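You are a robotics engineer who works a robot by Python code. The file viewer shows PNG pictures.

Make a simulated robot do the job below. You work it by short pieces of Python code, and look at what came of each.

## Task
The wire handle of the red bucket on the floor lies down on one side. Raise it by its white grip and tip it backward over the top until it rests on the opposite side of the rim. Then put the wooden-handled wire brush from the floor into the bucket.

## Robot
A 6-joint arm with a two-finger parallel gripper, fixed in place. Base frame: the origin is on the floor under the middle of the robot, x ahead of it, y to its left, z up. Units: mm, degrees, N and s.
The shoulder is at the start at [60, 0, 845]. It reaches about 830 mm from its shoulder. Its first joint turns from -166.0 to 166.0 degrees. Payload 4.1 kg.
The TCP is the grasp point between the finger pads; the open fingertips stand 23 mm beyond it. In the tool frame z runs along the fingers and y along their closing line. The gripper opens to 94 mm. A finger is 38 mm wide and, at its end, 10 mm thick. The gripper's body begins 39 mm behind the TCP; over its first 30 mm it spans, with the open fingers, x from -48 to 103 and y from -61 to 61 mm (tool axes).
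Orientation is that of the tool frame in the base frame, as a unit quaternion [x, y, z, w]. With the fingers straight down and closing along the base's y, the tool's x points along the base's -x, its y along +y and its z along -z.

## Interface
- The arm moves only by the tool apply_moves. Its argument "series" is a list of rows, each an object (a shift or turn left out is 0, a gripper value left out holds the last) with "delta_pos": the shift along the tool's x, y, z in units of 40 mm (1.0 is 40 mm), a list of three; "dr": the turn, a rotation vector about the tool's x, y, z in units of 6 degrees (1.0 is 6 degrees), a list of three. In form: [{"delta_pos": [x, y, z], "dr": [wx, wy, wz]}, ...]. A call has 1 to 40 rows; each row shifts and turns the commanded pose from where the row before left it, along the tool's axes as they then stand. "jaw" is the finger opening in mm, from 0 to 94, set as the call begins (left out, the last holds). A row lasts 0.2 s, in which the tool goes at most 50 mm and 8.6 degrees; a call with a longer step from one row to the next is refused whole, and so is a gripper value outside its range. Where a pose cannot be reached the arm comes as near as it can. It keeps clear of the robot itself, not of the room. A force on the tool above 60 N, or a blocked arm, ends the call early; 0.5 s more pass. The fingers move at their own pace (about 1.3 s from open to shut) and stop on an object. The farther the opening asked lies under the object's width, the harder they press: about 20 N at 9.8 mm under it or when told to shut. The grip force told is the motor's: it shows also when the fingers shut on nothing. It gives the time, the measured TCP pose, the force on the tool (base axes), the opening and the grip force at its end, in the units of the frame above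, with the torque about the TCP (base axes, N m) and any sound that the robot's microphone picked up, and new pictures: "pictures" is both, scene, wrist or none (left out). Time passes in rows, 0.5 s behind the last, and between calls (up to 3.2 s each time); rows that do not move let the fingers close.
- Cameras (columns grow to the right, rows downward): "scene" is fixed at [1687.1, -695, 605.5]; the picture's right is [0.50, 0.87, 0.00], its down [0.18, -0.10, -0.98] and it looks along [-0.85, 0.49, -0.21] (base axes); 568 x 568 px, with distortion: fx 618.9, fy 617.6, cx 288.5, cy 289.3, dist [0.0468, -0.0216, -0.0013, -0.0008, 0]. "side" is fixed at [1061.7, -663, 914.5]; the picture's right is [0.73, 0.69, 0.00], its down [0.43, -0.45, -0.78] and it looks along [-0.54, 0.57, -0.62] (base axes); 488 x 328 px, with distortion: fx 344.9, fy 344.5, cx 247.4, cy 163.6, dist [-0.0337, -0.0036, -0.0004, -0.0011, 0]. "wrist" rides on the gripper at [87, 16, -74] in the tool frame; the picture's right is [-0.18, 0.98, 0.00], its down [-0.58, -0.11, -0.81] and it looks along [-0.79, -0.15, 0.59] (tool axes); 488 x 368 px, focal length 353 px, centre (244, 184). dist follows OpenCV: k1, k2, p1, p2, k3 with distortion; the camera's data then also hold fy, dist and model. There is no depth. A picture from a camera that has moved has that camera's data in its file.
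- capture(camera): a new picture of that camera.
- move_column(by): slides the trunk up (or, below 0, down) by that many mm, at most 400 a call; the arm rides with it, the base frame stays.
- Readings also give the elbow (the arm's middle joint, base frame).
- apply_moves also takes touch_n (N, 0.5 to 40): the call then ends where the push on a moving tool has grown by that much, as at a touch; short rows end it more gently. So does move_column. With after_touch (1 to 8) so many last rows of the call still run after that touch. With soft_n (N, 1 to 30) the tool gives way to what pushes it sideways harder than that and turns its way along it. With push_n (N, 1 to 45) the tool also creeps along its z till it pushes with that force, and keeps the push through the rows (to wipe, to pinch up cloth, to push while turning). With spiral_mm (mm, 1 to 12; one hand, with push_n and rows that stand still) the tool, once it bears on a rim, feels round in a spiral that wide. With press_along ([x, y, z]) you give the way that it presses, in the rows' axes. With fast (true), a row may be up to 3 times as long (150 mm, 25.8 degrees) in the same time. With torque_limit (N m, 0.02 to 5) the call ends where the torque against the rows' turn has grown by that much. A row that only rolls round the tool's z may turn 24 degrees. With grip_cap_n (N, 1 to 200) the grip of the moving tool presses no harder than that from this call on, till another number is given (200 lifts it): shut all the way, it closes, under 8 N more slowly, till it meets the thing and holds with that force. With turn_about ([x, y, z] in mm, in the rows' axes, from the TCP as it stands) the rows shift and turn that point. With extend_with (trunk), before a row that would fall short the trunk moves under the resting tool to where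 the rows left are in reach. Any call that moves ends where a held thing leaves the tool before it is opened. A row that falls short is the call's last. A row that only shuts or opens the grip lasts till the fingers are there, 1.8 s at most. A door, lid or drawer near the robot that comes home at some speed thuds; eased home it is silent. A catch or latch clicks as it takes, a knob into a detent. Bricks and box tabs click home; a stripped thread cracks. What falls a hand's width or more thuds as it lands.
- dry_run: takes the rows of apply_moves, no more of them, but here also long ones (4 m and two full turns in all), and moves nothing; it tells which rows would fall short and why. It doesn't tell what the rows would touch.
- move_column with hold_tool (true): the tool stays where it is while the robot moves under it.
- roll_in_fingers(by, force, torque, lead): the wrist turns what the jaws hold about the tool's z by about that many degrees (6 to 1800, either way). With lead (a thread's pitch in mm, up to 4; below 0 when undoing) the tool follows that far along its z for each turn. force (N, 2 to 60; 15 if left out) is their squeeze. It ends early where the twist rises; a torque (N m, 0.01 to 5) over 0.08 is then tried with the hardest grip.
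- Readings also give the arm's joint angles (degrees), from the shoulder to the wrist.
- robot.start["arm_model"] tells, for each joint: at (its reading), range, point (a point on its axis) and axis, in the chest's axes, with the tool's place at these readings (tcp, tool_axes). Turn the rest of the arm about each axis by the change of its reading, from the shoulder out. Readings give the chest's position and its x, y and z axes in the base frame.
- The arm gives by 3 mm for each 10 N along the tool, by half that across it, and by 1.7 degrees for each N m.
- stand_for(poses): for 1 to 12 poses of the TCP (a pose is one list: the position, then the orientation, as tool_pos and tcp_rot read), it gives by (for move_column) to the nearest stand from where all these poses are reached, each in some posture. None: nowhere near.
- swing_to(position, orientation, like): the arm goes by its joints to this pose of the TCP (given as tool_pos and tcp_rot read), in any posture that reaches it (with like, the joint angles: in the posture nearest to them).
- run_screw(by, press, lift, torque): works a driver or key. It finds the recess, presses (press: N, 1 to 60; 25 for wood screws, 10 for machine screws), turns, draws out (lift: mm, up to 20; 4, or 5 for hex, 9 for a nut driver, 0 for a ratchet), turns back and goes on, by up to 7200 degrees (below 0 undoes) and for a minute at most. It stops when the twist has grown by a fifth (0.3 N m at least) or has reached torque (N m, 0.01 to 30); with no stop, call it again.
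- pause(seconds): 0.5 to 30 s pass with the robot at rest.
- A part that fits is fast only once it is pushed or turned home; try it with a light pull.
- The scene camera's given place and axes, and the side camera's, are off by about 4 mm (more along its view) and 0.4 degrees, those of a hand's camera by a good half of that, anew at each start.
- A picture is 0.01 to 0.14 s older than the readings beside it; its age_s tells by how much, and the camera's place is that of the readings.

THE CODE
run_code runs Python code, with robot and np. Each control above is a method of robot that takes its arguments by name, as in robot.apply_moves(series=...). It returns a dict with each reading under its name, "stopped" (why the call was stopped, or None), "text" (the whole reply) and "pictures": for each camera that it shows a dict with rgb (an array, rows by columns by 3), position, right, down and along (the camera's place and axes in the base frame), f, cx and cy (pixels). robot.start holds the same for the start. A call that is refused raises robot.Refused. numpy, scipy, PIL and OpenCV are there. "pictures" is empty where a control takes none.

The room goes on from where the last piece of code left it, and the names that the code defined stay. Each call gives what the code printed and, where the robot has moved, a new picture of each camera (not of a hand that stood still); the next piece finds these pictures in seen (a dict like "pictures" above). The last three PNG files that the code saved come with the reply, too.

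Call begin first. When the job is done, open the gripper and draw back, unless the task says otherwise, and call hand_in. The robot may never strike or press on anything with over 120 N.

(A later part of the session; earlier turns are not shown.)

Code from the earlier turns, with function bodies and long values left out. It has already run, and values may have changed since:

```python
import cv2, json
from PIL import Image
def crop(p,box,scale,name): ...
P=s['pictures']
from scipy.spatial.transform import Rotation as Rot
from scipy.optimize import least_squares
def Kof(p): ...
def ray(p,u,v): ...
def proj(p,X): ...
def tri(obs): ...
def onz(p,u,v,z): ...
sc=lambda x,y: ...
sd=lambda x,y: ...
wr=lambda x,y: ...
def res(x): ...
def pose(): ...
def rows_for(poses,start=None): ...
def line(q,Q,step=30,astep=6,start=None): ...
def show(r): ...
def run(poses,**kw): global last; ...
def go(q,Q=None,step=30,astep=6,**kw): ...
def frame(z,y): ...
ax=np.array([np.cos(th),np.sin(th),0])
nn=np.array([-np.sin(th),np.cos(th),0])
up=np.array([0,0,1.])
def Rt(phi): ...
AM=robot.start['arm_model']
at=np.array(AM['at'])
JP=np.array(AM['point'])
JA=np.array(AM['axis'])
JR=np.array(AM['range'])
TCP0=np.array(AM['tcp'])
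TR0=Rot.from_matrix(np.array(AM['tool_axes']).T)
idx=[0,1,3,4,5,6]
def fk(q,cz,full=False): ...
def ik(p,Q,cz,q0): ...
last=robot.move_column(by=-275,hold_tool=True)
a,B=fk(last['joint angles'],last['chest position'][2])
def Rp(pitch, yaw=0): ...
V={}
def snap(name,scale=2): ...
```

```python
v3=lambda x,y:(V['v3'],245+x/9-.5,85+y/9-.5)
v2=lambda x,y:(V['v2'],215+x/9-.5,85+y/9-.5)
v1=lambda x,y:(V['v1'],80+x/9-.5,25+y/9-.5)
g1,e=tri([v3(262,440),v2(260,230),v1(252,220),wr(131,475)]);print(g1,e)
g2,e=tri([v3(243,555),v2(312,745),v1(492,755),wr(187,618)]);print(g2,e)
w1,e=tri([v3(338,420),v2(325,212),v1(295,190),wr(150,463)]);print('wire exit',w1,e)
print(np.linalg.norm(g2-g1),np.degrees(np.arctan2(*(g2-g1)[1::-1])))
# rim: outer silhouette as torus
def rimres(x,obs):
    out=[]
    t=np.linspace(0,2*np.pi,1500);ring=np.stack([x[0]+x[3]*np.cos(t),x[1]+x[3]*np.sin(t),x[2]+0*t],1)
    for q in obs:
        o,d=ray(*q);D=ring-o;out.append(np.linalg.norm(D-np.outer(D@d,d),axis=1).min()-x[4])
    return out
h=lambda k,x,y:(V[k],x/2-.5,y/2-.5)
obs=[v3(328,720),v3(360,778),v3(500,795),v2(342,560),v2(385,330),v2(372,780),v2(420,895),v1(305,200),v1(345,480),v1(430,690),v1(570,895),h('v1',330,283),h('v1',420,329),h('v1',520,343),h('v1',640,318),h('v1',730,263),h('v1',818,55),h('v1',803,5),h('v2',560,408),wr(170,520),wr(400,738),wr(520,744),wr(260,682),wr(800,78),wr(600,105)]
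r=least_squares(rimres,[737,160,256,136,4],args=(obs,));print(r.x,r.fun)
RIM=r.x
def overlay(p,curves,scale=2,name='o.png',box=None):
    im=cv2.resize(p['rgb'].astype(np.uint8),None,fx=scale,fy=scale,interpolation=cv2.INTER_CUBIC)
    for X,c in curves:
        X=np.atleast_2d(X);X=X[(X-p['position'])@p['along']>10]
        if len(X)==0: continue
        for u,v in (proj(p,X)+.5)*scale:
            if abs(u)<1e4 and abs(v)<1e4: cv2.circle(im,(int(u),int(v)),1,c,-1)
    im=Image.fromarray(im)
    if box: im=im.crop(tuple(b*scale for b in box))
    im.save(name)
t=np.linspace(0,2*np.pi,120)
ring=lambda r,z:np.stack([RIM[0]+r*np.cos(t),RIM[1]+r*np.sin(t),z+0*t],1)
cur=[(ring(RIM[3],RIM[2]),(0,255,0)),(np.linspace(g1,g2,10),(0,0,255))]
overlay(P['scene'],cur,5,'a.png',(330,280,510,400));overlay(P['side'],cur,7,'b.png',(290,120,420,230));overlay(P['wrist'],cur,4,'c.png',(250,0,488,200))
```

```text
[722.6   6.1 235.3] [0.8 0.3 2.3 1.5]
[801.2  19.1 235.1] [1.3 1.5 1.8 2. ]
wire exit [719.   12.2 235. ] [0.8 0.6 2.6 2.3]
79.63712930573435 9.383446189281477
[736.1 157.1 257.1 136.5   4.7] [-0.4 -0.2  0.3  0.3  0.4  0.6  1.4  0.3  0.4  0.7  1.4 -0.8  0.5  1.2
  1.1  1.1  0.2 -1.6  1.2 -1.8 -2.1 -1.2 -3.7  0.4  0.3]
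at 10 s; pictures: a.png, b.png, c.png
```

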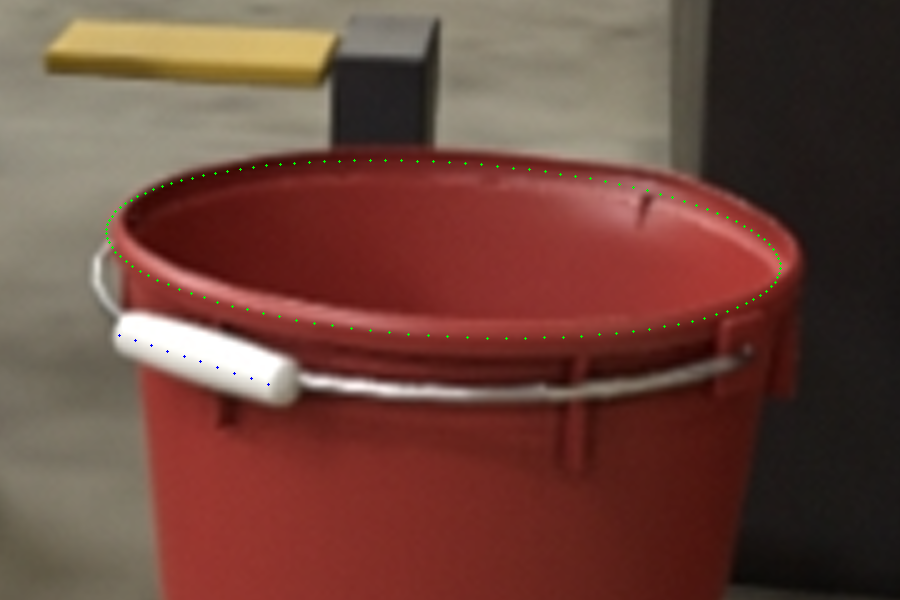

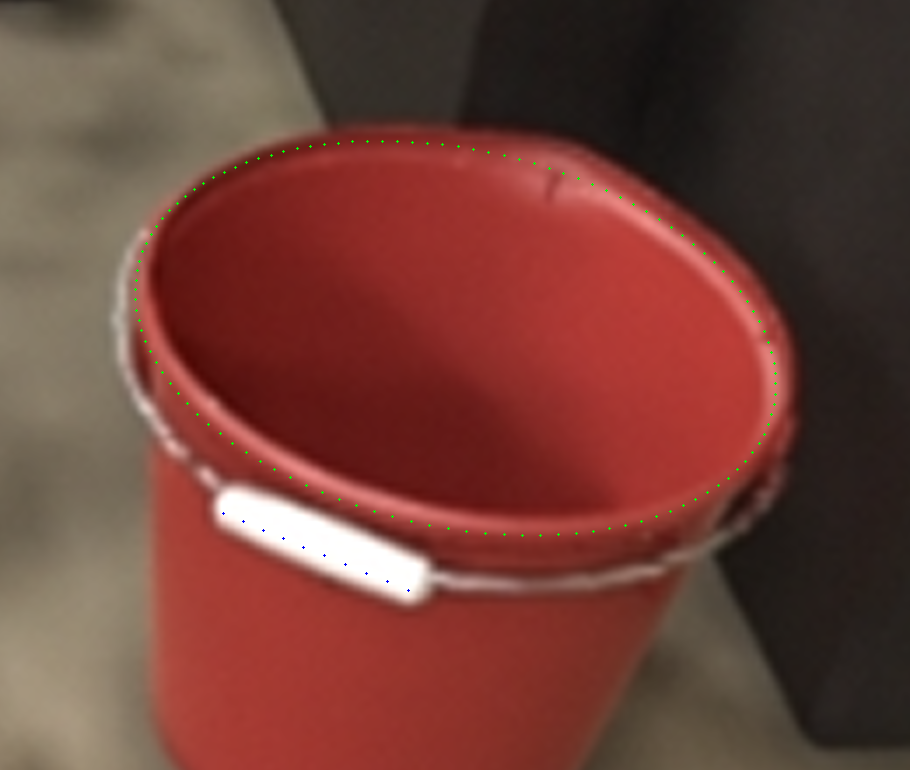

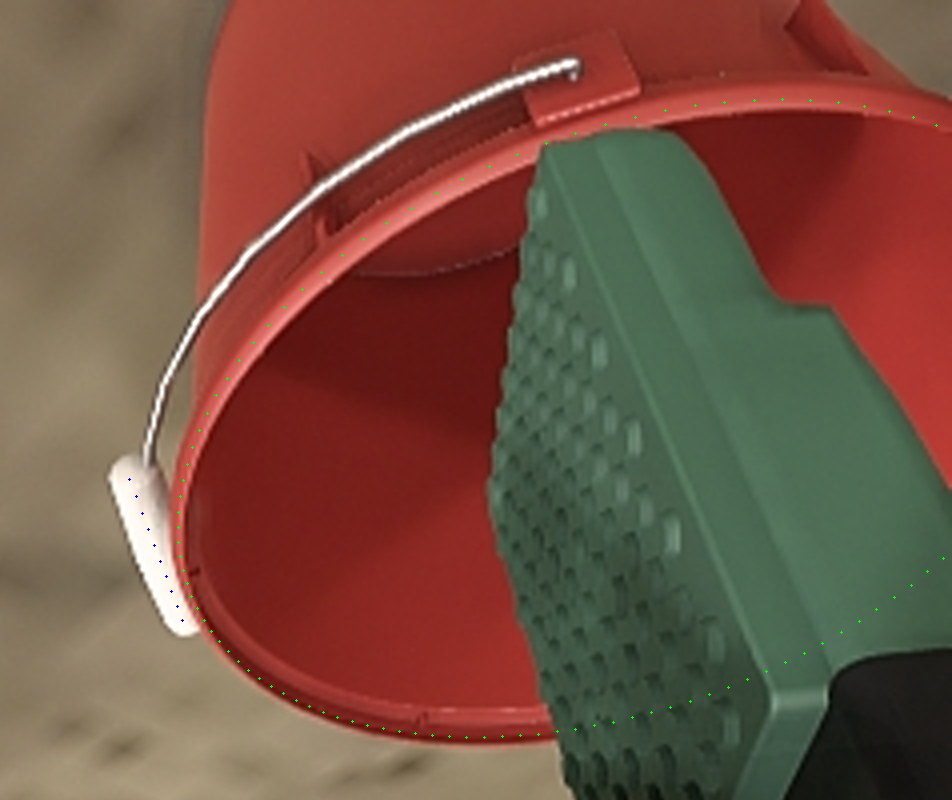

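```python
Cp=np.array([736.5,157.3,242.]);RH=147.
def G(theta): f=np.radians(theta);return Cp+RH*(-nn*np.cos(f)+up*np.sin(f))
print(G(-2.7),(g1+g2)/2)
def tp(theta,psi,beta,ac,d,s=0):
    f=np.radians(psi);b=np.radians(beta)
    inw=nn*np.cos(f)-up*np.sin(f);y=up*np.cos(f)+nn*np.sin(f);z=np.cos(b)*ax+np.sin(b)*inw
    Q=frame(z,y);x=Q.as_matrix()[:,0]
    return G(theta)+ac*ax+d*inw+s*y-23*z-19*x,Q
def fingers(p,Q,op):
    out=[]
    for sg in (-1,1):
        pts=np.array([[19,sg*op/2,-23],[19,sg*op/2,23],[-19,sg*op/2,23],[-19,sg*op/2,-23]])
        out+= [np.linspace(pts[i],pts[i+1],12) for i in range(3)]
        out+= [np.linspace(pts[1],pts[1]+[0,sg*10,0],5)]
    return Q.apply(np.concatenate(out))+p
overlay(V['v3'],[(fingers(*pose(),94.3),(255,255,0))],2,'a.png')
cz=572
for beta in (25,30,35):
    print('beta',beta);q=np.array([15,80,0,30,50,-50,0.])
    for theta,psi in [(-2.7,0),(-2.7,5),(-2.7,10),(10,15),(25,30),(45,45),(70,70),(90,90),(110,110),(130,130),(150,140),(150,150),(165,150),(165,165),(180,150),(180,165)]:
        p,Q=tp(theta,psi,beta,-24,6 if theta<20 else 12)
        q,e=ik(p,Q,cz,q);w=p-177*Q.as_matrix()[:,2]
        print(theta,psi,p,q,round(e,1),round(np.linalg.norm(w-[60,0,cz])))
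```

```text
[760.2  12.4 235.1] [761.9  12.6 235.2]
beta 25
-2.7 0 [727.3 -14.2 235.1] [ 12.3 100.    0.   42.9 -53.  -65.5 118.8] 0.0 631
-2.7 5 [727.3 -14.1 236.9] [ 12.3  97.9   0.   45.8 -53.7 -64.1 114. ] 0.0 626
-2.7 10 [727.2 -13.9 238.7] [ 12.2  95.8   0.   48.6 -54.2 -62.5 109.2] 0.0 622
10 15 [726.8 -11.5 272.9] [ 11.8  87.    0.   59.2 -53.7 -61.3 103.1] 0.0 601
25 30 [723.8   7.1 311.6] [  9.1  75.7   0.   72.  -50.8 -54.8  87.5] 0.0 568
45 45 [718.7  38.3 356.5] [  4.4  64.6   0.   82.7 -44.2 -46.5  71.1] 0.0 536
70 70 [709.1  96.7 394.2] [ -5.3  54.9   0.   90.6 -22.  -33.6  35.3] 0.0 509
90 90 [700.2 151.4 403.9] [-14.6  53.1   0.   91.2   9.9 -29.5  -6.3] 0.0 507
110 110 [691.2 206.  394.2] [-23.7  56.8   0.   86.5  39.9 -34.7 -46.6] 0.0 523
130 130 [683.3 254.1 366.1] [-31.1  65.6   0.   76.7  56.6 -44.9 -75.4] 0.0 554
150 140 [677.7 288.3 325.1] [-35.4  76.    0.   65.1  62.9 -50.7 -88.3] 0.0 586
150 150 [677.5 289.8 323. ] [-36.2  78.8   0.   61.7  63.9 -55.1 -98.1] 0.0 595
165 150 [675.1 304.2 287.5] [ -37.5   86.5    0.    52.5   66.1  -55.2 -100.3] 0.0 614
165 165 [674.9 305.7 283.9] [ -38.3   91.9    0.    45.2   65.6  -61.  -115. ] 0.0 627
180 150 [674.3 309.2 249.5] [ -38.    95.3    0.    41.5   67.9  -54.7 -102.9] 0.0 633
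180 165 [674.1 310.7 245.9] [ -38.8  103.3    0.    29.    68.5  -59.4 -120.2] 0.0 647
beta 30
-2.7 0 [729.8 -14.8 235.1] [ 13.4 104.4   0.   33.1 -60.6 -65.8 126. ] 0.0 643
-2.7 5 [729.8 -14.8 237. ] [ 13.3 101.3   0.   37.7 -61.5 -64.5 120.9] 0.0 638
-2.7 10 [729.8 -14.5 238.9] [ 13.2  98.5   0.   41.7 -62.2 -62.7 116. ] 0.0 633
10 15 [729.4 -12.1 273.2] [ 12.8  88.7   0.   54.1 -61.7 -61.5 109.4] 0.0 611
25 30 [726.3   6.6 312.1] [ 10.1  76.3   0.   68.6 -59.7 -53.7  94.3] 0.0 577
45 45 [721.2  38.  357.2] [  5.3  64.5   0.   80.1 -54.1 -43.8  79.2] 0.0 544
70 70 [711.5  96.7 395.1] [ -4.8  54.2   0.   88.6 -31.2 -27.4  43.5] 0.0 516
90 90 [702.5 151.7 405. ] [-14.5  52.3   0.   89.2  12.3 -21.8  -8.8] 0.0 513
110 110 [693.5 206.7 395.1] [-24.   56.3   0.   84.2  50.8 -29.8 -56.7] 0.0 531
130 130 [685.6 255.1 366.8] [-31.7  65.8   0.   73.7  67.  -42.9 -84.5] 0.0 563
150 140 [680.  289.4 325.8] [-36.   76.8   0.   61.1  72.5 -50.  -96.5] 0.0 596
150 150 [679.7 291.  323.5] [ -36.9   80.2    0.    56.9   72.7  -55.3 -105.7] 0.0 605
165 150 [677.4 305.5 288. ] [ -38.2   88.3    0.    46.7   75.1  -55.6 -108.3] 0.0 625
165 165 [677.1 307.1 284.2] [ -39.1   95.7    0.    36.3   73.9  -62.2 -123.1] 0.0 639
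180 150 [676.5 310.4 250. ] [ -38.6   98.3    0.    33.5   77.7  -55.1 -112.3] 0.0 643
180 165 [676.3 312.  246.1] [ -39.4  110.8    0.    12.8   78.5  -59.7 -132.4] 4.2 658
beta 35
-2.7 0 [732.4 -15.2 235.1] [ 14.2 114.3   0.   12.8 -69.7 -65.  138.5] 2.2 656
-2.7 5 [732.4 -15.1 237.1] [ 14.2 118.    0.    4.1 -74.6 -62.1 140.8] 0.7 651
-2.7 10 [732.3 -14.9 239. ] [ 14.2 118.    0.    2.5 -78.  -60.6 139.7] 4.8 645
10 15 [731.9 -12.4 273.4] [ 14.3 115.    0.    2.  -82.8 -61.2 141. ] 21.7 623
25 30 [728.9   6.3 312.5] [ 12.5 109.6   0.    2.  -94.3 -58.9 140.2] 50.8 588
45 45 [723.7  37.9 357.8] [   8.8  102.9    0.     2.  -109.7  -56.4  144.7] 80.8 554
70 70 [714.   96.9 395.9] [  -1.9   94.1    0.     2.  -146.9  -50.8  163.6] 110.0 524
90 90 [705.  152.1 405.8] [  -9.8   92.3    0.     2.  -164.   -48.2  167.8] 119.8 522
110 110 [695.9 207.4 395.9] [ -14.3   94.8    0.     2.  -164.   -40.1  154.4] 142.5 540
130 130 [688.  256.  367.4] [ -19.   102.6    0.     2.  -164.   -15.   135. ] 167.5 574
150 140 [682.3 290.4 326.3] [-36.4  78.2   0.   56.1 -97.8  50.5  74.7] 0.0 607
150 150 [682.1 292.1 323.9] [-37.4  82.3   0.   50.8 -98.5  56.5  66.4] 0.0 617
165 150 [679.7 306.6 288.4] [-38.7  91.3   0.   38.9 -95.7  57.   62.8] 0.0 636
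165 165 [679.4 308.2 284.4] [-39.7 104.7   0.   17.2 -96.3  63.9  43.8] 0.0 653
180 150 [678.9 311.5 250.4] [-39.1 107.9   0.   12.8 -89.3  56.9  51.4] 0.2 653
180 165 [678.6 313.2 246.3] [-39.8 109.9   0.   12.8 -97.   61.5  44.8] 14.1 671
at 10 s; pictures: a.png
```

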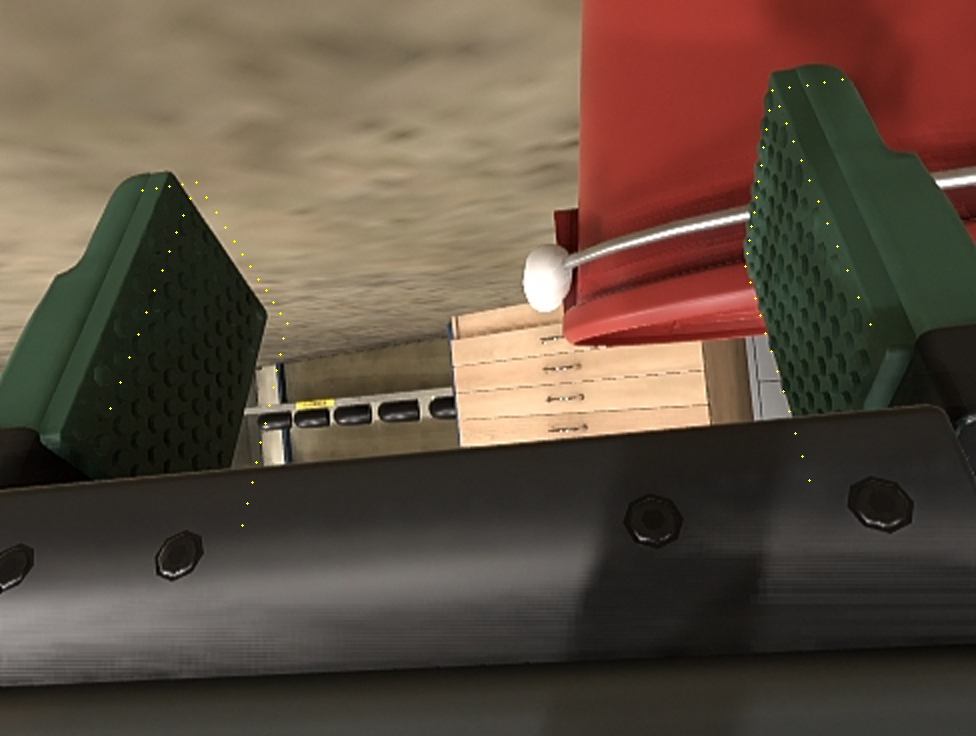

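```python
p0,R0=pose();cam=V['v3']
cor=[((19,-1,23),(168,173)),((-19,-1,23),(267,313)),((19,1,23),(772,73)),((-19,1,23),(745,250))]
def f(x):
    c=dict(cam);c['position']=cam['position']+R0.apply(x[:3])
    return np.r_[np.concatenate([proj(c,p0+R0.apply([a[0],a[1]*x[3],a[2]]))[0]-(np.array(b)/2-.5) for a,b in cor]),0.5*x[:3]]
r=least_squares(f,[0,0,0,47]);print(r.x,r.fun);CO=r.x[:3]
go([540,-150,420],Rp(40,15),jaw=40)
pp,QQ=tp(-2.7,5,30,-26,6)
q,e=ik(np.array([600,-170,400.]),QQ,572,[13,80,0,60,-60,-64,120]);print(q,e)
last=robot.swing_to(position=[600,-170,400],orientation=list(map(float,QQ.as_quat())),like=list(map(float,q)));print(last['text'])
```

```text
[-1.3  2.3 -2.5 49.8] [ 0.7 -1.  -0.9  0.2 -0.   0.1  0.3  1.2 -0.6  1.2 -1.3]
{'stopped': None, 'tool_pos': [539.5, -151.3, 421.6], 'tcp_rot': [-0.124, 0.932, 0.045, 0.336], 'wrist_force': [-0.4, -0.6, -0.7], 'torque': [0.0, -0.01, 0.0], 'opening': 39.9, 'finger_force': 0.0, 'joint angles': [26.0, 31.7, 0.0, 114.6, 86.3, 24.9, -119.9], 'elbow': [234.0, -85.0, 816.7]}
[ 35.   62.7   0.   87.8 -77.3 -80.1 114.4] 4.311692875573541e-13
clock: 16.7
tool_pos: [597.8, -170.2, 399.5]
tcp_rot: [0.286, 0.664, 0.613, 0.318]
wrist_force: [-0.5, 0.0, 1.1]
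torque: [0.04, -0.02, 0.03]
opening: 39.9
finger_force: 0.1
joint angles: [34.9, 62.6, 0.0, 87.9, -77.3, -80.0, 114.6]
elbow: [302.9, -169.9, 685.5]
trunk travel left (down, up): [0.0, 590.0]
chest position: [-0.8, -0.5, 571.9]
chest axes: [[1.0, 0.0, 0.0], [0.0, 1.0, 0.0], [0.0, 0.0, 1.0]]
at 17 s; pictures: scene, wrist, side
```

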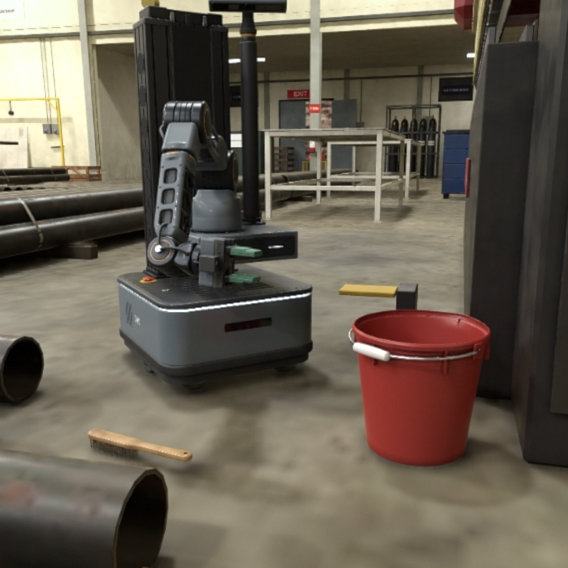

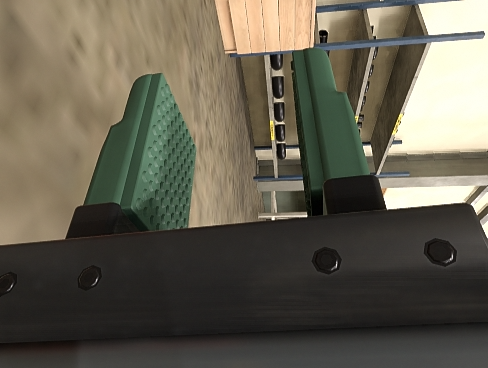

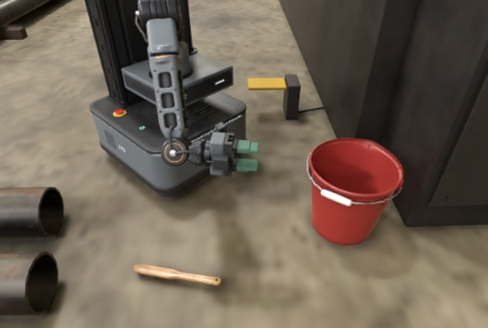

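```python
camR=None
def fix(p):
    p=dict(p)
    if p.get('fixed'): return p
    Rc=np.stack([p['right'],p['down'],p['along']],1)
    p['position']=np.array(p['position'],float)+Rc@COc;p['fixed']=True
    return p
Rc=np.stack([cam['right'],cam['down'],cam['along']],1);COc=Rc.T@R0.apply(CO);print(COc)
for k in V: V[k]=fix(V[k])
P=dict(P);P['wrist']=fix(P['wrist'])
def snap(name,scale=2):
    r=robot.capture(camera='wrist');V[name]=fix(r['pictures']['wrist']);crop(V[name],(0,0,488,368),scale,name+'.png');return V[name]
g1,e=tri([v3(262,440),v2(260,230),v1(252,220),wr(131,475)]);print(g1,e)
g2,e=tri([v3(243,555),v2(312,745),v1(492,755),wr(187,618)]);print(g2,e)
obs=[v3(328,720),v3(360,778),v3(500,795),v2(342,560),v2(385,330),v2(372,780),v2(420,895),v1(305,200),v1(345,480),v1(430,690),v1(570,895),h('v1',330,283),h('v1',420,329),h('v1',520,343),h('v1',640,318),h('v1',730,263),h('v2',560,408),wr(170,520),wr(400,738),wr(520,744),wr(260,682),wr(800,78),wr(600,105)]
r=least_squares(rimres,[737,160,256,136,4],args=(obs,));print(r.x,r.fun);RIM=r.x
Cp=np.array([RIM[0],RIM[1],244.5]);gc=(g1+g2)/2
print('grip rel',(gc-Cp)@ax,(gc-Cp)@nn,gc[2]-Cp[2], onz(*wr(575,66),244.5))
def settle(q,Q,n=2,tol=0.8,**kw):
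    for i in range(n):
        p,R=pose()
        if np.linalg.norm(p-q)<tol and np.degrees((R.inv()*Q).magnitude())<0.4: break
        go(q,Q,**kw)
pp,QQ=tp(-2.7,5,30,-26,-35)
go(pp-60*nn+[0,0,40],QQ);go(pp,QQ,step=15);print(pp)
```

```text
[ 2.5  2.5 -0.8]
[723.4   8.6 237.9] [0.9 0.4 2.1 1.1]
[802.   21.6 237.7] [1.3 1.3 1.7 1.7]
[736.1 160.  261.8 140.8   1.4] [ 1.  -0.1  1.2 -0.2  0.3 -0.2  0.4 -0.9 -0.7 -0.4  0.4 -1.1 -0.2  0.5
  0.1 -0.2  0.4 -0.6 -0.5 -1.1  1.4 -0.3  0.3]
grip rel 2.8686061443421123 -147.30491663654482 -6.725362631852477 [593.7 136.4 244.5]
{'stopped': None, 'tool_pos': [746.6, -110.6, 288.3], 'tcp_rot': [0.285, 0.664, 0.613, 0.32], 'wrist_force': [0.4, 0.4, -0.2], 'torque': [0.01, 0.0, 0.02], 'opening': 39.9, 'finger_force': 0.1, 'joint angles': [22.0, 108.3, 0.0, 12.5, -76.7, -64.3, 142.4], 'elbow': [324.0, -106.4, 438.5]}
{'stopped': None, 'tool_pos': [732.9, -56.6, 242.2], 'tcp_rot': [0.284, 0.664, 0.613, 0.32], 'wrist_force': [0.1, -0.2, 0.6], 'torque': [0.01, 0.01, 0.0], 'opening': 39.9, 'finger_force': 0.0, 'joint angles': [17.4, 104.5, 0.0, 29.2, -67.3, -64.8, 127.4], 'elbow': [339.4, -88.8, 457.8]}
[734.  -52.7 243.1]
at 20 s; pictures: scene, wrist, side
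```

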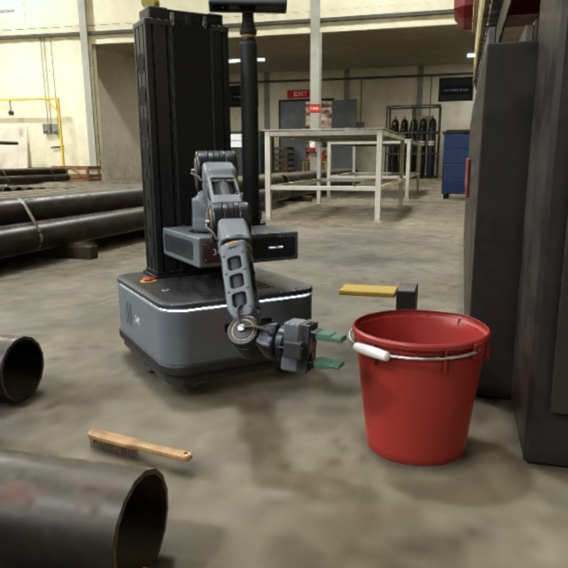

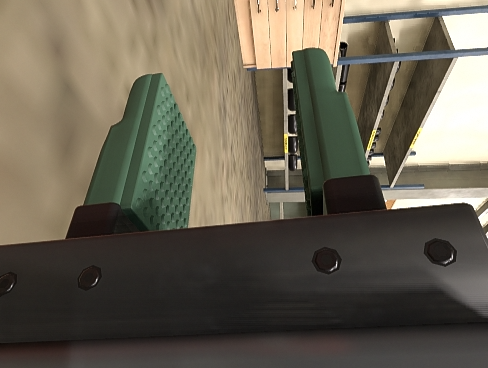

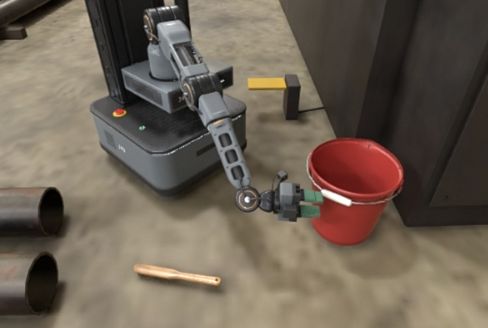

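```python
Cp=np.array([736.6,160.0,244.5]);RH=147.4
pp,QQ=tp(-2.7,5,30,-24,-8)
go(pp,QQ,step=8,touch_n=3);settle(pp,QQ);print(pp)
def model_curves(theta):
    g=G(theta);a=np.linspace(-44,44,23)
    return [(g+np.outer(a,ax),(0,0,255)),(ring(141,257),(0,255,0))]
w=snap('w');overlay(w,model_curves(-2.7)+[(fingers(*pose(),last['opening']),(255,255,0))],2,'w.png')
def fixedviews(b1=(290,290,440,410),b2=(260,140,400,250)):
    a=robot.capture(camera='scene')['pictures']['scene'];b=robot.capture(camera='side')['pictures']['side']
    crop(a,b1,6,'a.png');crop(b,b2,7,'b.png');return a,b
_=fixedviews()
```

```text
{'stopped': None, 'tool_pos': [731.0, -25.2, 240.3], 'tcp_rot': [0.285, 0.664, 0.613, 0.32], 'wrist_force': [0.2, -0.3, -0.8], 'torque': [0.01, -0.04, -0.02], 'opening': 39.9, 'finger_force': 0.1, 'joint angles': [14.3, 100.9, 0.0, 37.6, -62.7, -64.8, 121.7], 'elbow': [349.9, -74.8, 476.0]}
{'stopped': None, 'tool_pos': [732.6, -26.1, 241.1], 'tcp_rot': [0.284, 0.664, 0.613, 0.32], 'wrist_force': [0.4, 0.1, -0.4], 'torque': [0.0, -0.02, 0.02], 'opening': 39.9, 'finger_force': 0.0, 'joint angles': [14.4, 101.5, 0.0, 36.0, -63.1, -64.5, 122.6], 'elbow': [348.3, -74.1, 472.0]}
[732.2 -26.2 240.7]
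at 22 s; pictures: scene, wrist, side, w.png, a.png, b.png
```

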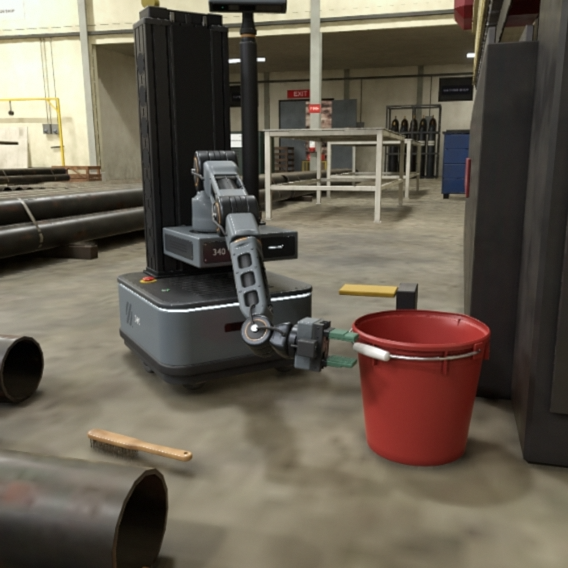

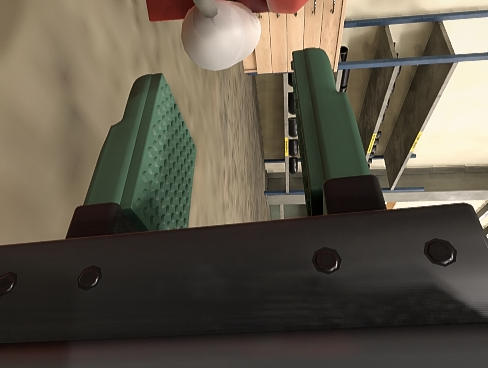

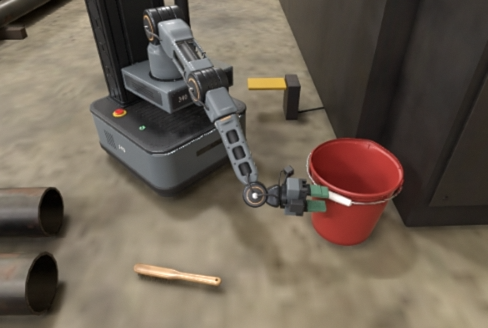

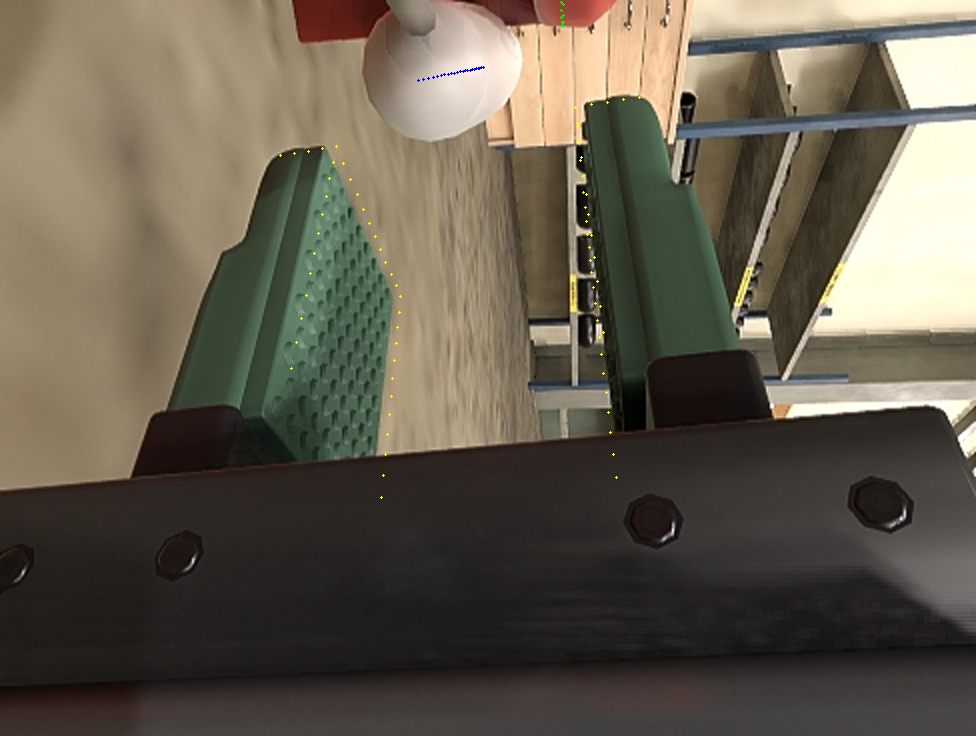

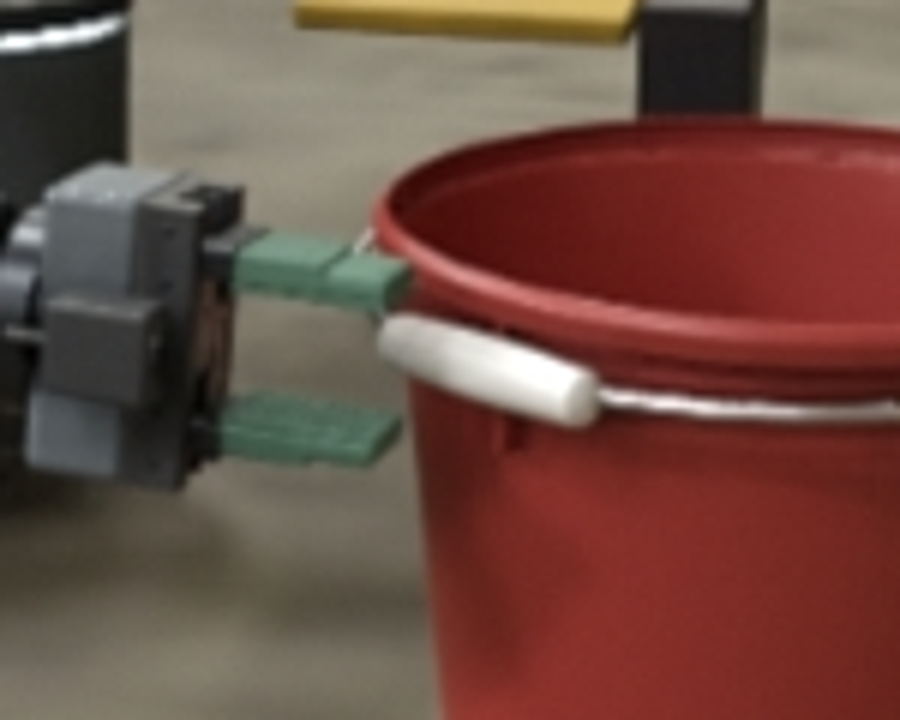

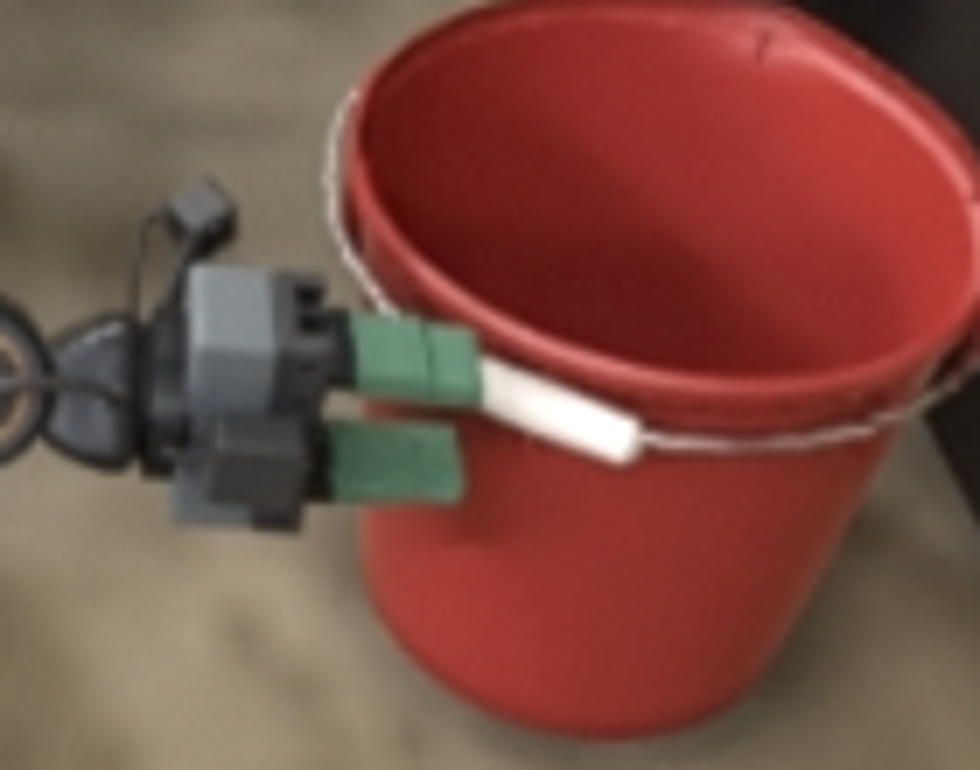

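```python
pp,QQ=tp(-2.7,0,25,-22,-6)
go(pp,QQ,step=5,astep=2,jaw=30);settle(pp,QQ)
pp,QQ=tp(-2.7,0,25,-22,4.5)
go(pp,QQ,step=2,touch_n=2.5);print(pp)
def look(theta):
    w=snap('w');overlay(w,model_curves(theta)+[(fingers(*pose(),last['opening']),(255,255,0))],2,'w.png')
look(-2.7);_=fixedviews()
```

```text
{'stopped': None, 'tool_pos': [730.3, -22.1, 236.6], 'tcp_rot': [0.331, 0.626, 0.624, 0.33], 'wrist_force': [-0.6, -0.8, -0.1], 'torque': [-0.02, 0.01, 0.0], 'opening': 30.2, 'finger_force': 0.0, 'joint angles': [13.1, 100.4, 0.0, 41.1, -54.2, -65.0, 120.3], 'elbow': [351.9, -69.5, 480.7]}
{'stopped': None, 'tool_pos': [732.5, -24.5, 238.1], 'tcp_rot': [0.328, 0.623, 0.628, 0.332], 'wrist_force': [0.3, -0.1, -0.5], 'torque': [0.0, 0.01, -0.02], 'opening': 30.2, 'finger_force': 0.0, 'joint angles': [13.3, 101.5, 0.0, 39.0, -54.4, -65.1, 121.0], 'elbow': [349.6, -69.9, 473.6]}
{'stopped': None, 'tool_pos': [730.5, -23.6, 236.8], 'tcp_rot': [0.332, 0.625, 0.625, 0.33], 'wrist_force': [0.3, -0.1, 0.3], 'torque': [0.01, -0.01, 0.0], 'opening': 30.2, 'finger_force': 0.0, 'joint angles': [13.1, 100.7, 0.0, 40.6, -54.3, -64.8, 120.6], 'elbow': [353.7, -70.7, 477.6]}
{'stopped': None, 'tool_pos': [731.3, -14.0, 237.2], 'tcp_rot': [0.332, 0.625, 0.625, 0.329], 'wrist_force': [-0.5, -0.1, -1.0], 'torque': [0.01, -0.02, 0.02], 'opening': 30.2, 'finger_force': 0.0, 'joint angles': [12.2, 99.9, 0.0, 42.2, -53.1, -64.9, 119.5], 'elbow': [356.5, -65.4, 482.3]}
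[729.7 -13.1 237.6]
at 26 s; pictures: scene, wrist, side, w.png, a.png, b.png
```

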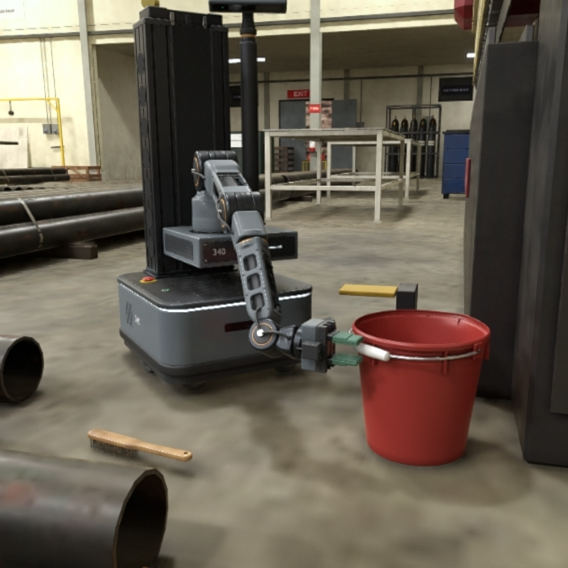

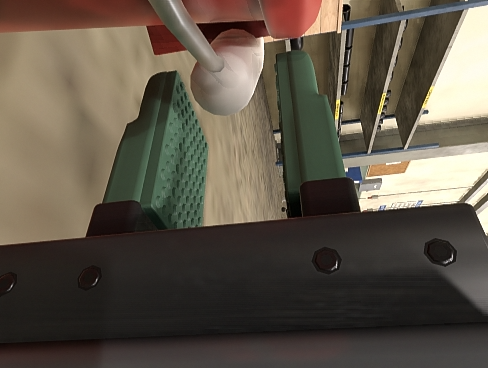

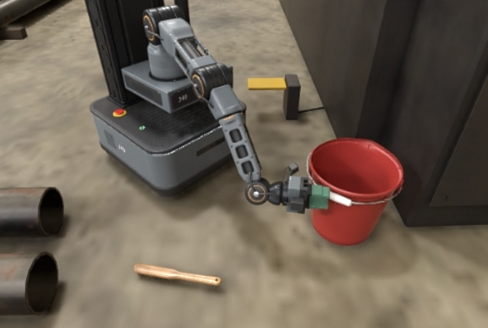

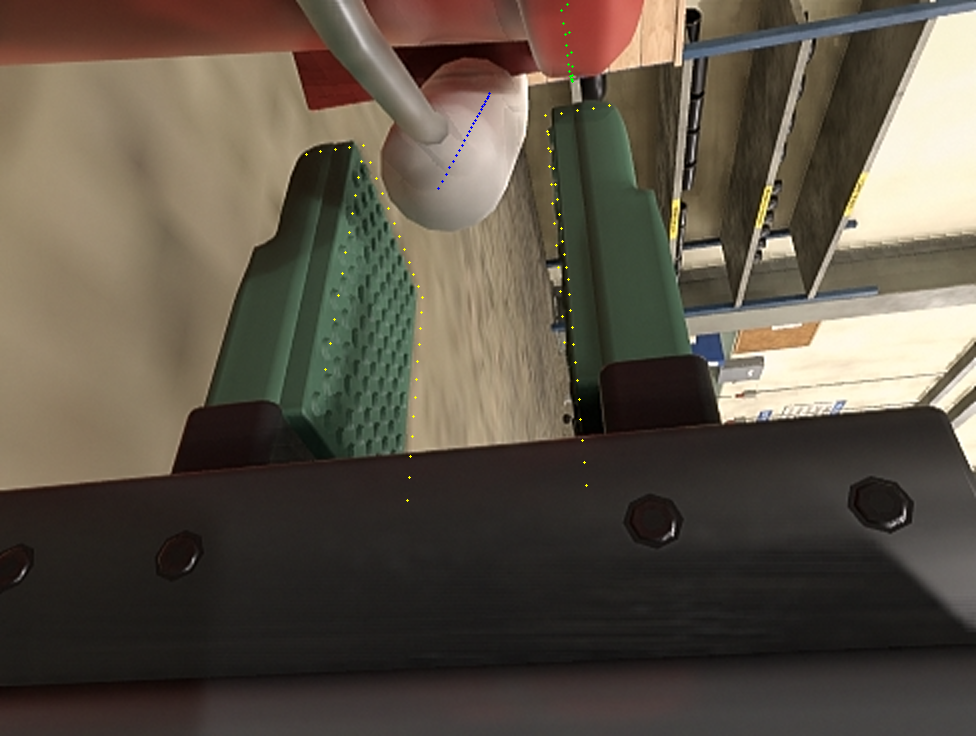

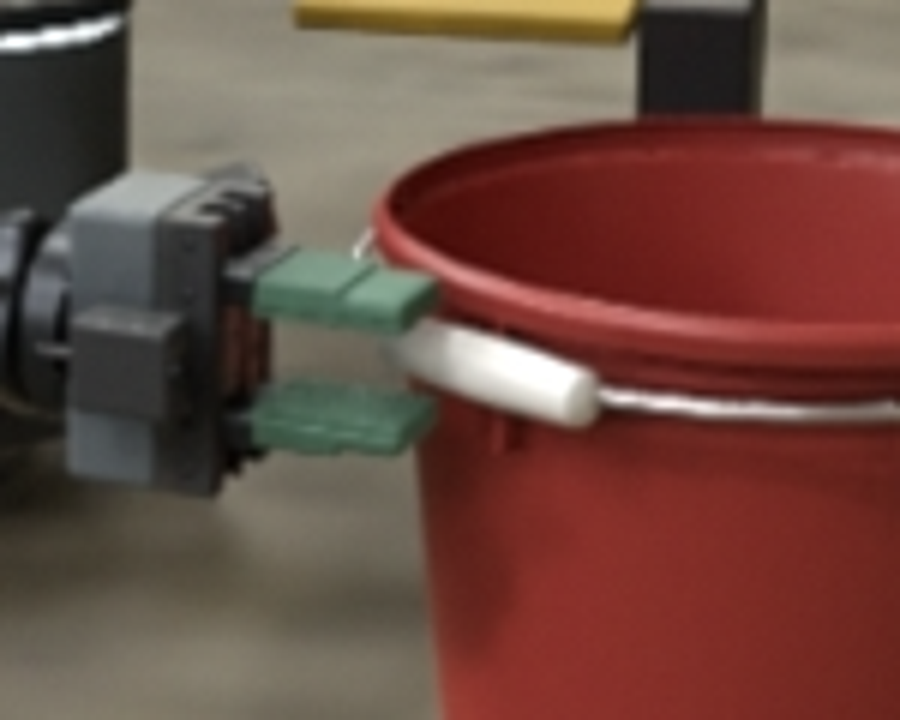

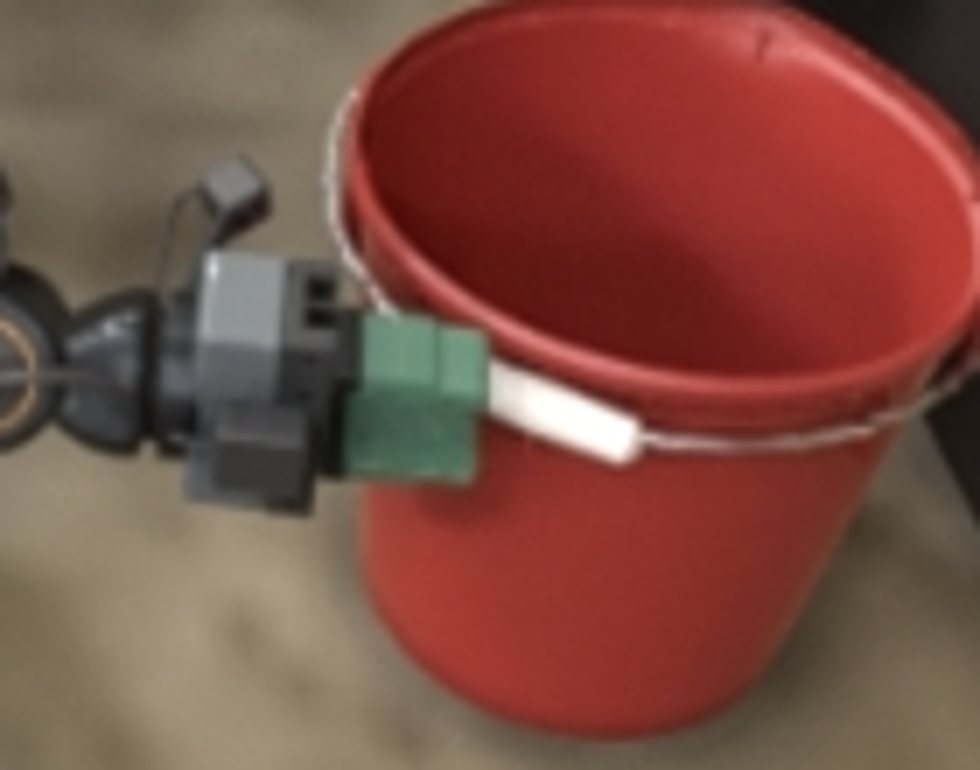

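```python
p,R=pose()
go(p+3*nn,R,step=1,touch_n=2.5)
look(-2.7);crop(V['w'],(140,0,340,140),5,'a.png')
still=lambda n:[{'delta_pos':[0,0,0],'dr':[0,0,0]}]*n
last=robot.apply_moves(series=still(10),jaw=0,grip_cap_n=6);show(last)
look(-2.7);crop(V['w'],(140,0,340,140),5,'b.png')
```

```text
{'stopped': None, 'tool_pos': [731.9, -10.2, 236.6], 'tcp_rot': [0.332, 0.625, 0.625, 0.33], 'wrist_force': [-0.1, -0.8, -1.0], 'torque': [0.05, 0.01, -0.01], 'opening': 30.2, 'finger_force': 0.1, 'joint angles': [11.8, 99.7, 0.0, 42.6, -52.7, -64.8, 119.2], 'elbow': [356.1, -61.1, 480.8]}
{'stopped': None, 'tool_pos': [730.2, -10.3, 237.5], 'tcp_rot': [0.332, 0.625, 0.626, 0.329], 'wrist_force': [-1.6, -0.1, -0.2], 'torque': [0.05, 0.0, 0.01], 'opening': 19.2, 'finger_force': 5.5, 'joint angles': [11.8, 99.6, 0.0, 42.8, -52.7, -65.0, 119.1], 'elbow': [356.1, -61.1, 480.8]}
   mean force: [-0.37, -0.14, 0.47]
at 31 s; pictures: scene, wrist, side, a.png, w.png, b.png
```

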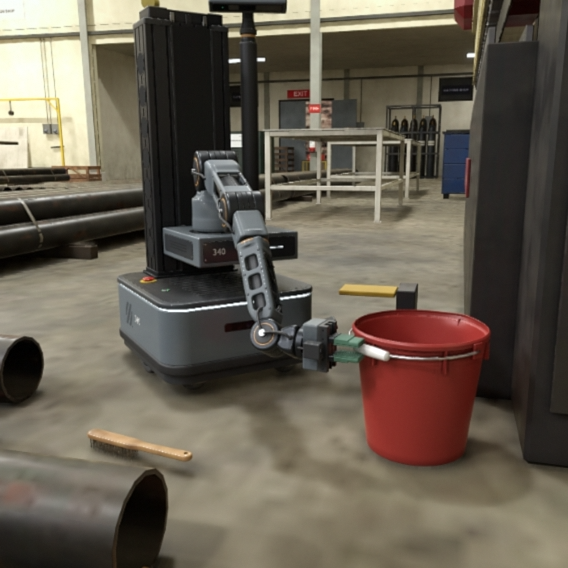

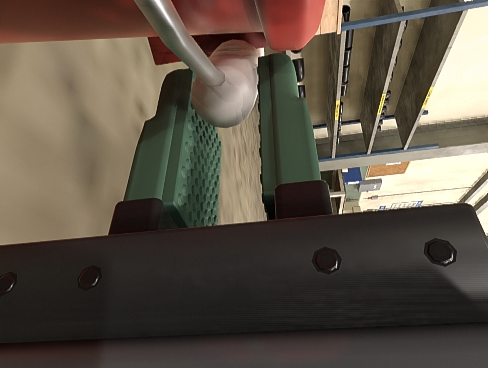

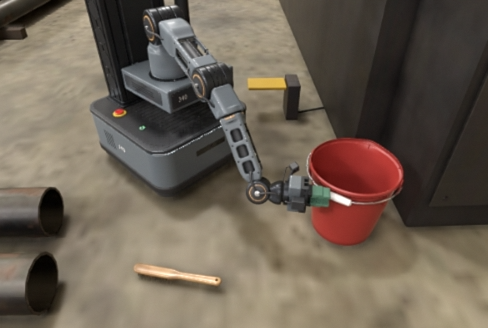

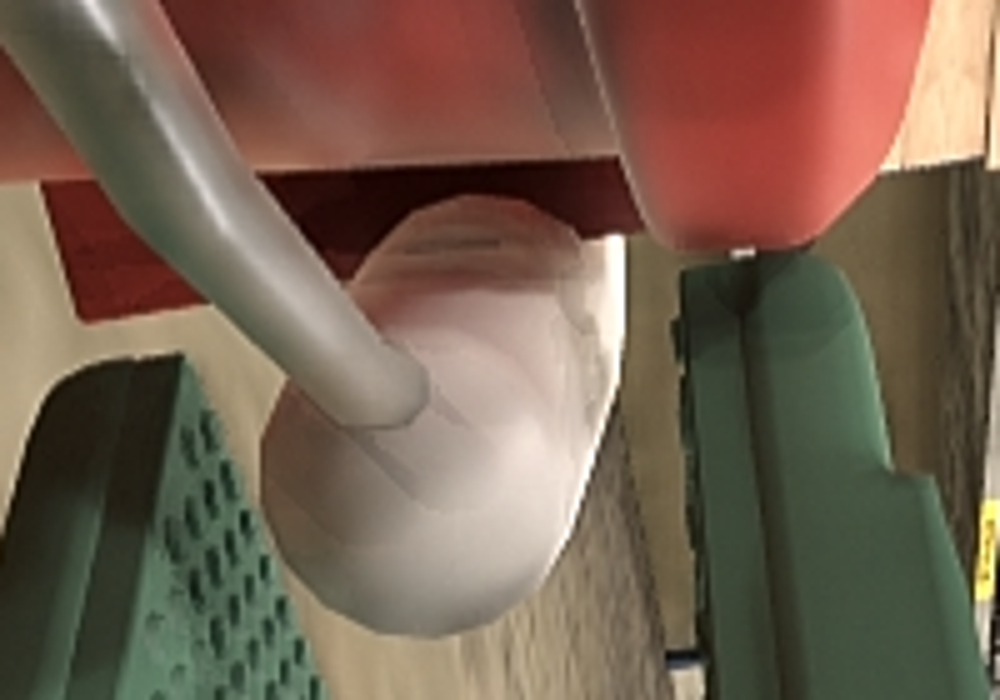

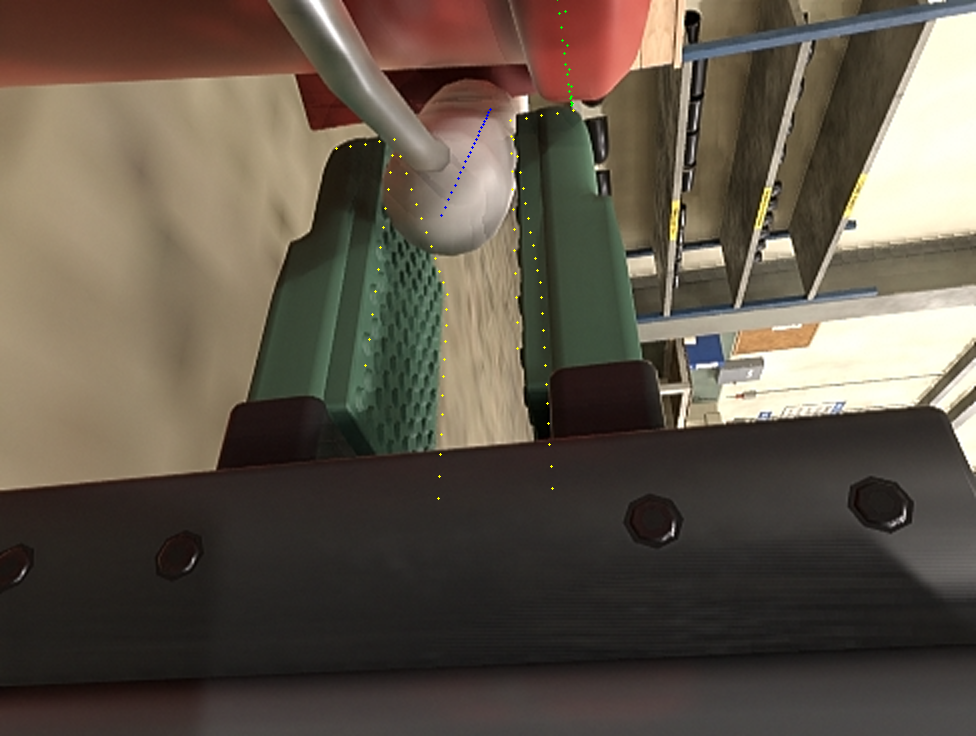

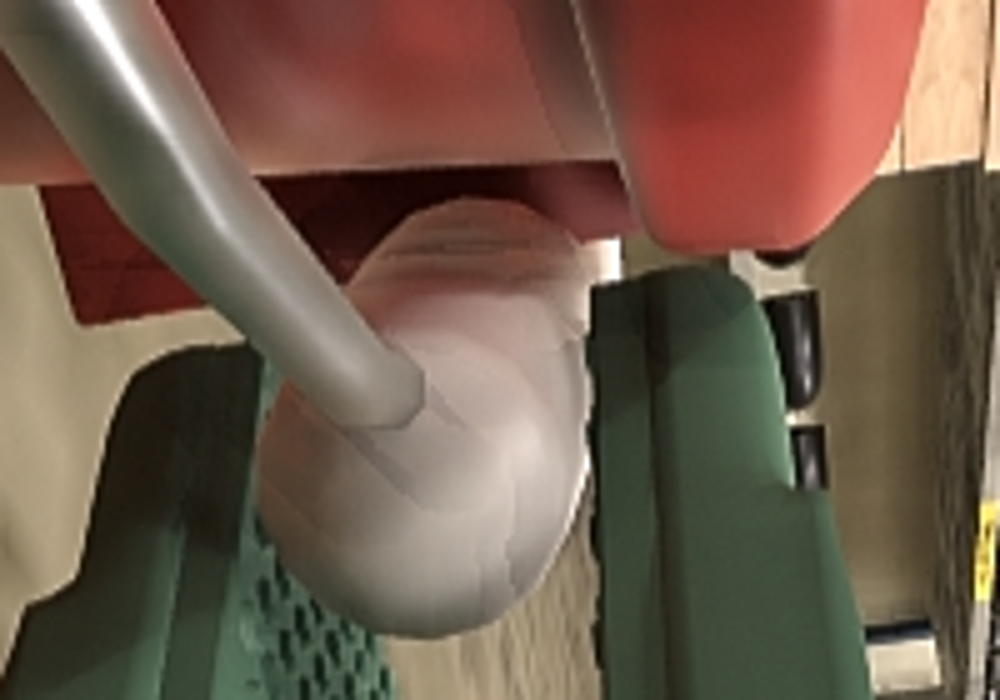

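```python
def arc(dth,step=2,dr=0):
    p,R=pose();n=int(np.ceil(abs(dth)/step));out=[]
    for i in range(1,n+1):
        T=Rot.from_rotvec(-ax*np.radians(dth*i/n));q=Cp+T.apply(p-Cp)
        rad=q-Cp;rad-=ax*(rad@ax);rad/=np.linalg.norm(rad)
        out.append((q+rad*dr*i/n,T*R))
    return out
def state():
    p,R=pose();M=R.as_matrix();c=p+23*M[:,2]+19*M[:,0]-Cp
    y=M[:,1]
    s=dict(a=c@ax,r=np.hypot(c@nn,c[2]),theta=np.degrees(np.arctan2(c[2],-c@nn)),psi=np.degrees(np.arctan2(y@nn,y[2])),beta=np.degrees(np.arccos(M[:,2]@ax)))
    print({k:round(float(v),1) for k,v in s.items()});return s
state()
run(arc(30,1.5),touch_n=5);s=state();look(s['theta']);_=fixedviews((290,240,500,420),(260,110,420,250))
```

```text
{'a': -21.0, 'r': 140.3, 'theta': -2.8, 'psi': -0.2, 'beta': 25.0}
{'stopped': None, 'tool_pos': [725.9, 9.2, 321.7], 'tcp_rot': [0.209, 0.75, 0.458, 0.429], 'wrist_force': [-0.1, -0.7, -2.2], 'torque': [0.02, 0.0, 0.01], 'opening': 18.9, 'finger_force': 4.9, 'joint angles': [8.9, 74.2, 0.0, 72.6, -51.1, -54.1, 88.4], 'elbow': [366.7, -49.3, 620.1]}
{'a': -22.1, 'r': 139.2, 'theta': 27.2, 'psi': 30.0, 'beta': 25.0}
at 35 s; pictures: scene, wrist, side, w.png, a.png, b.png
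```

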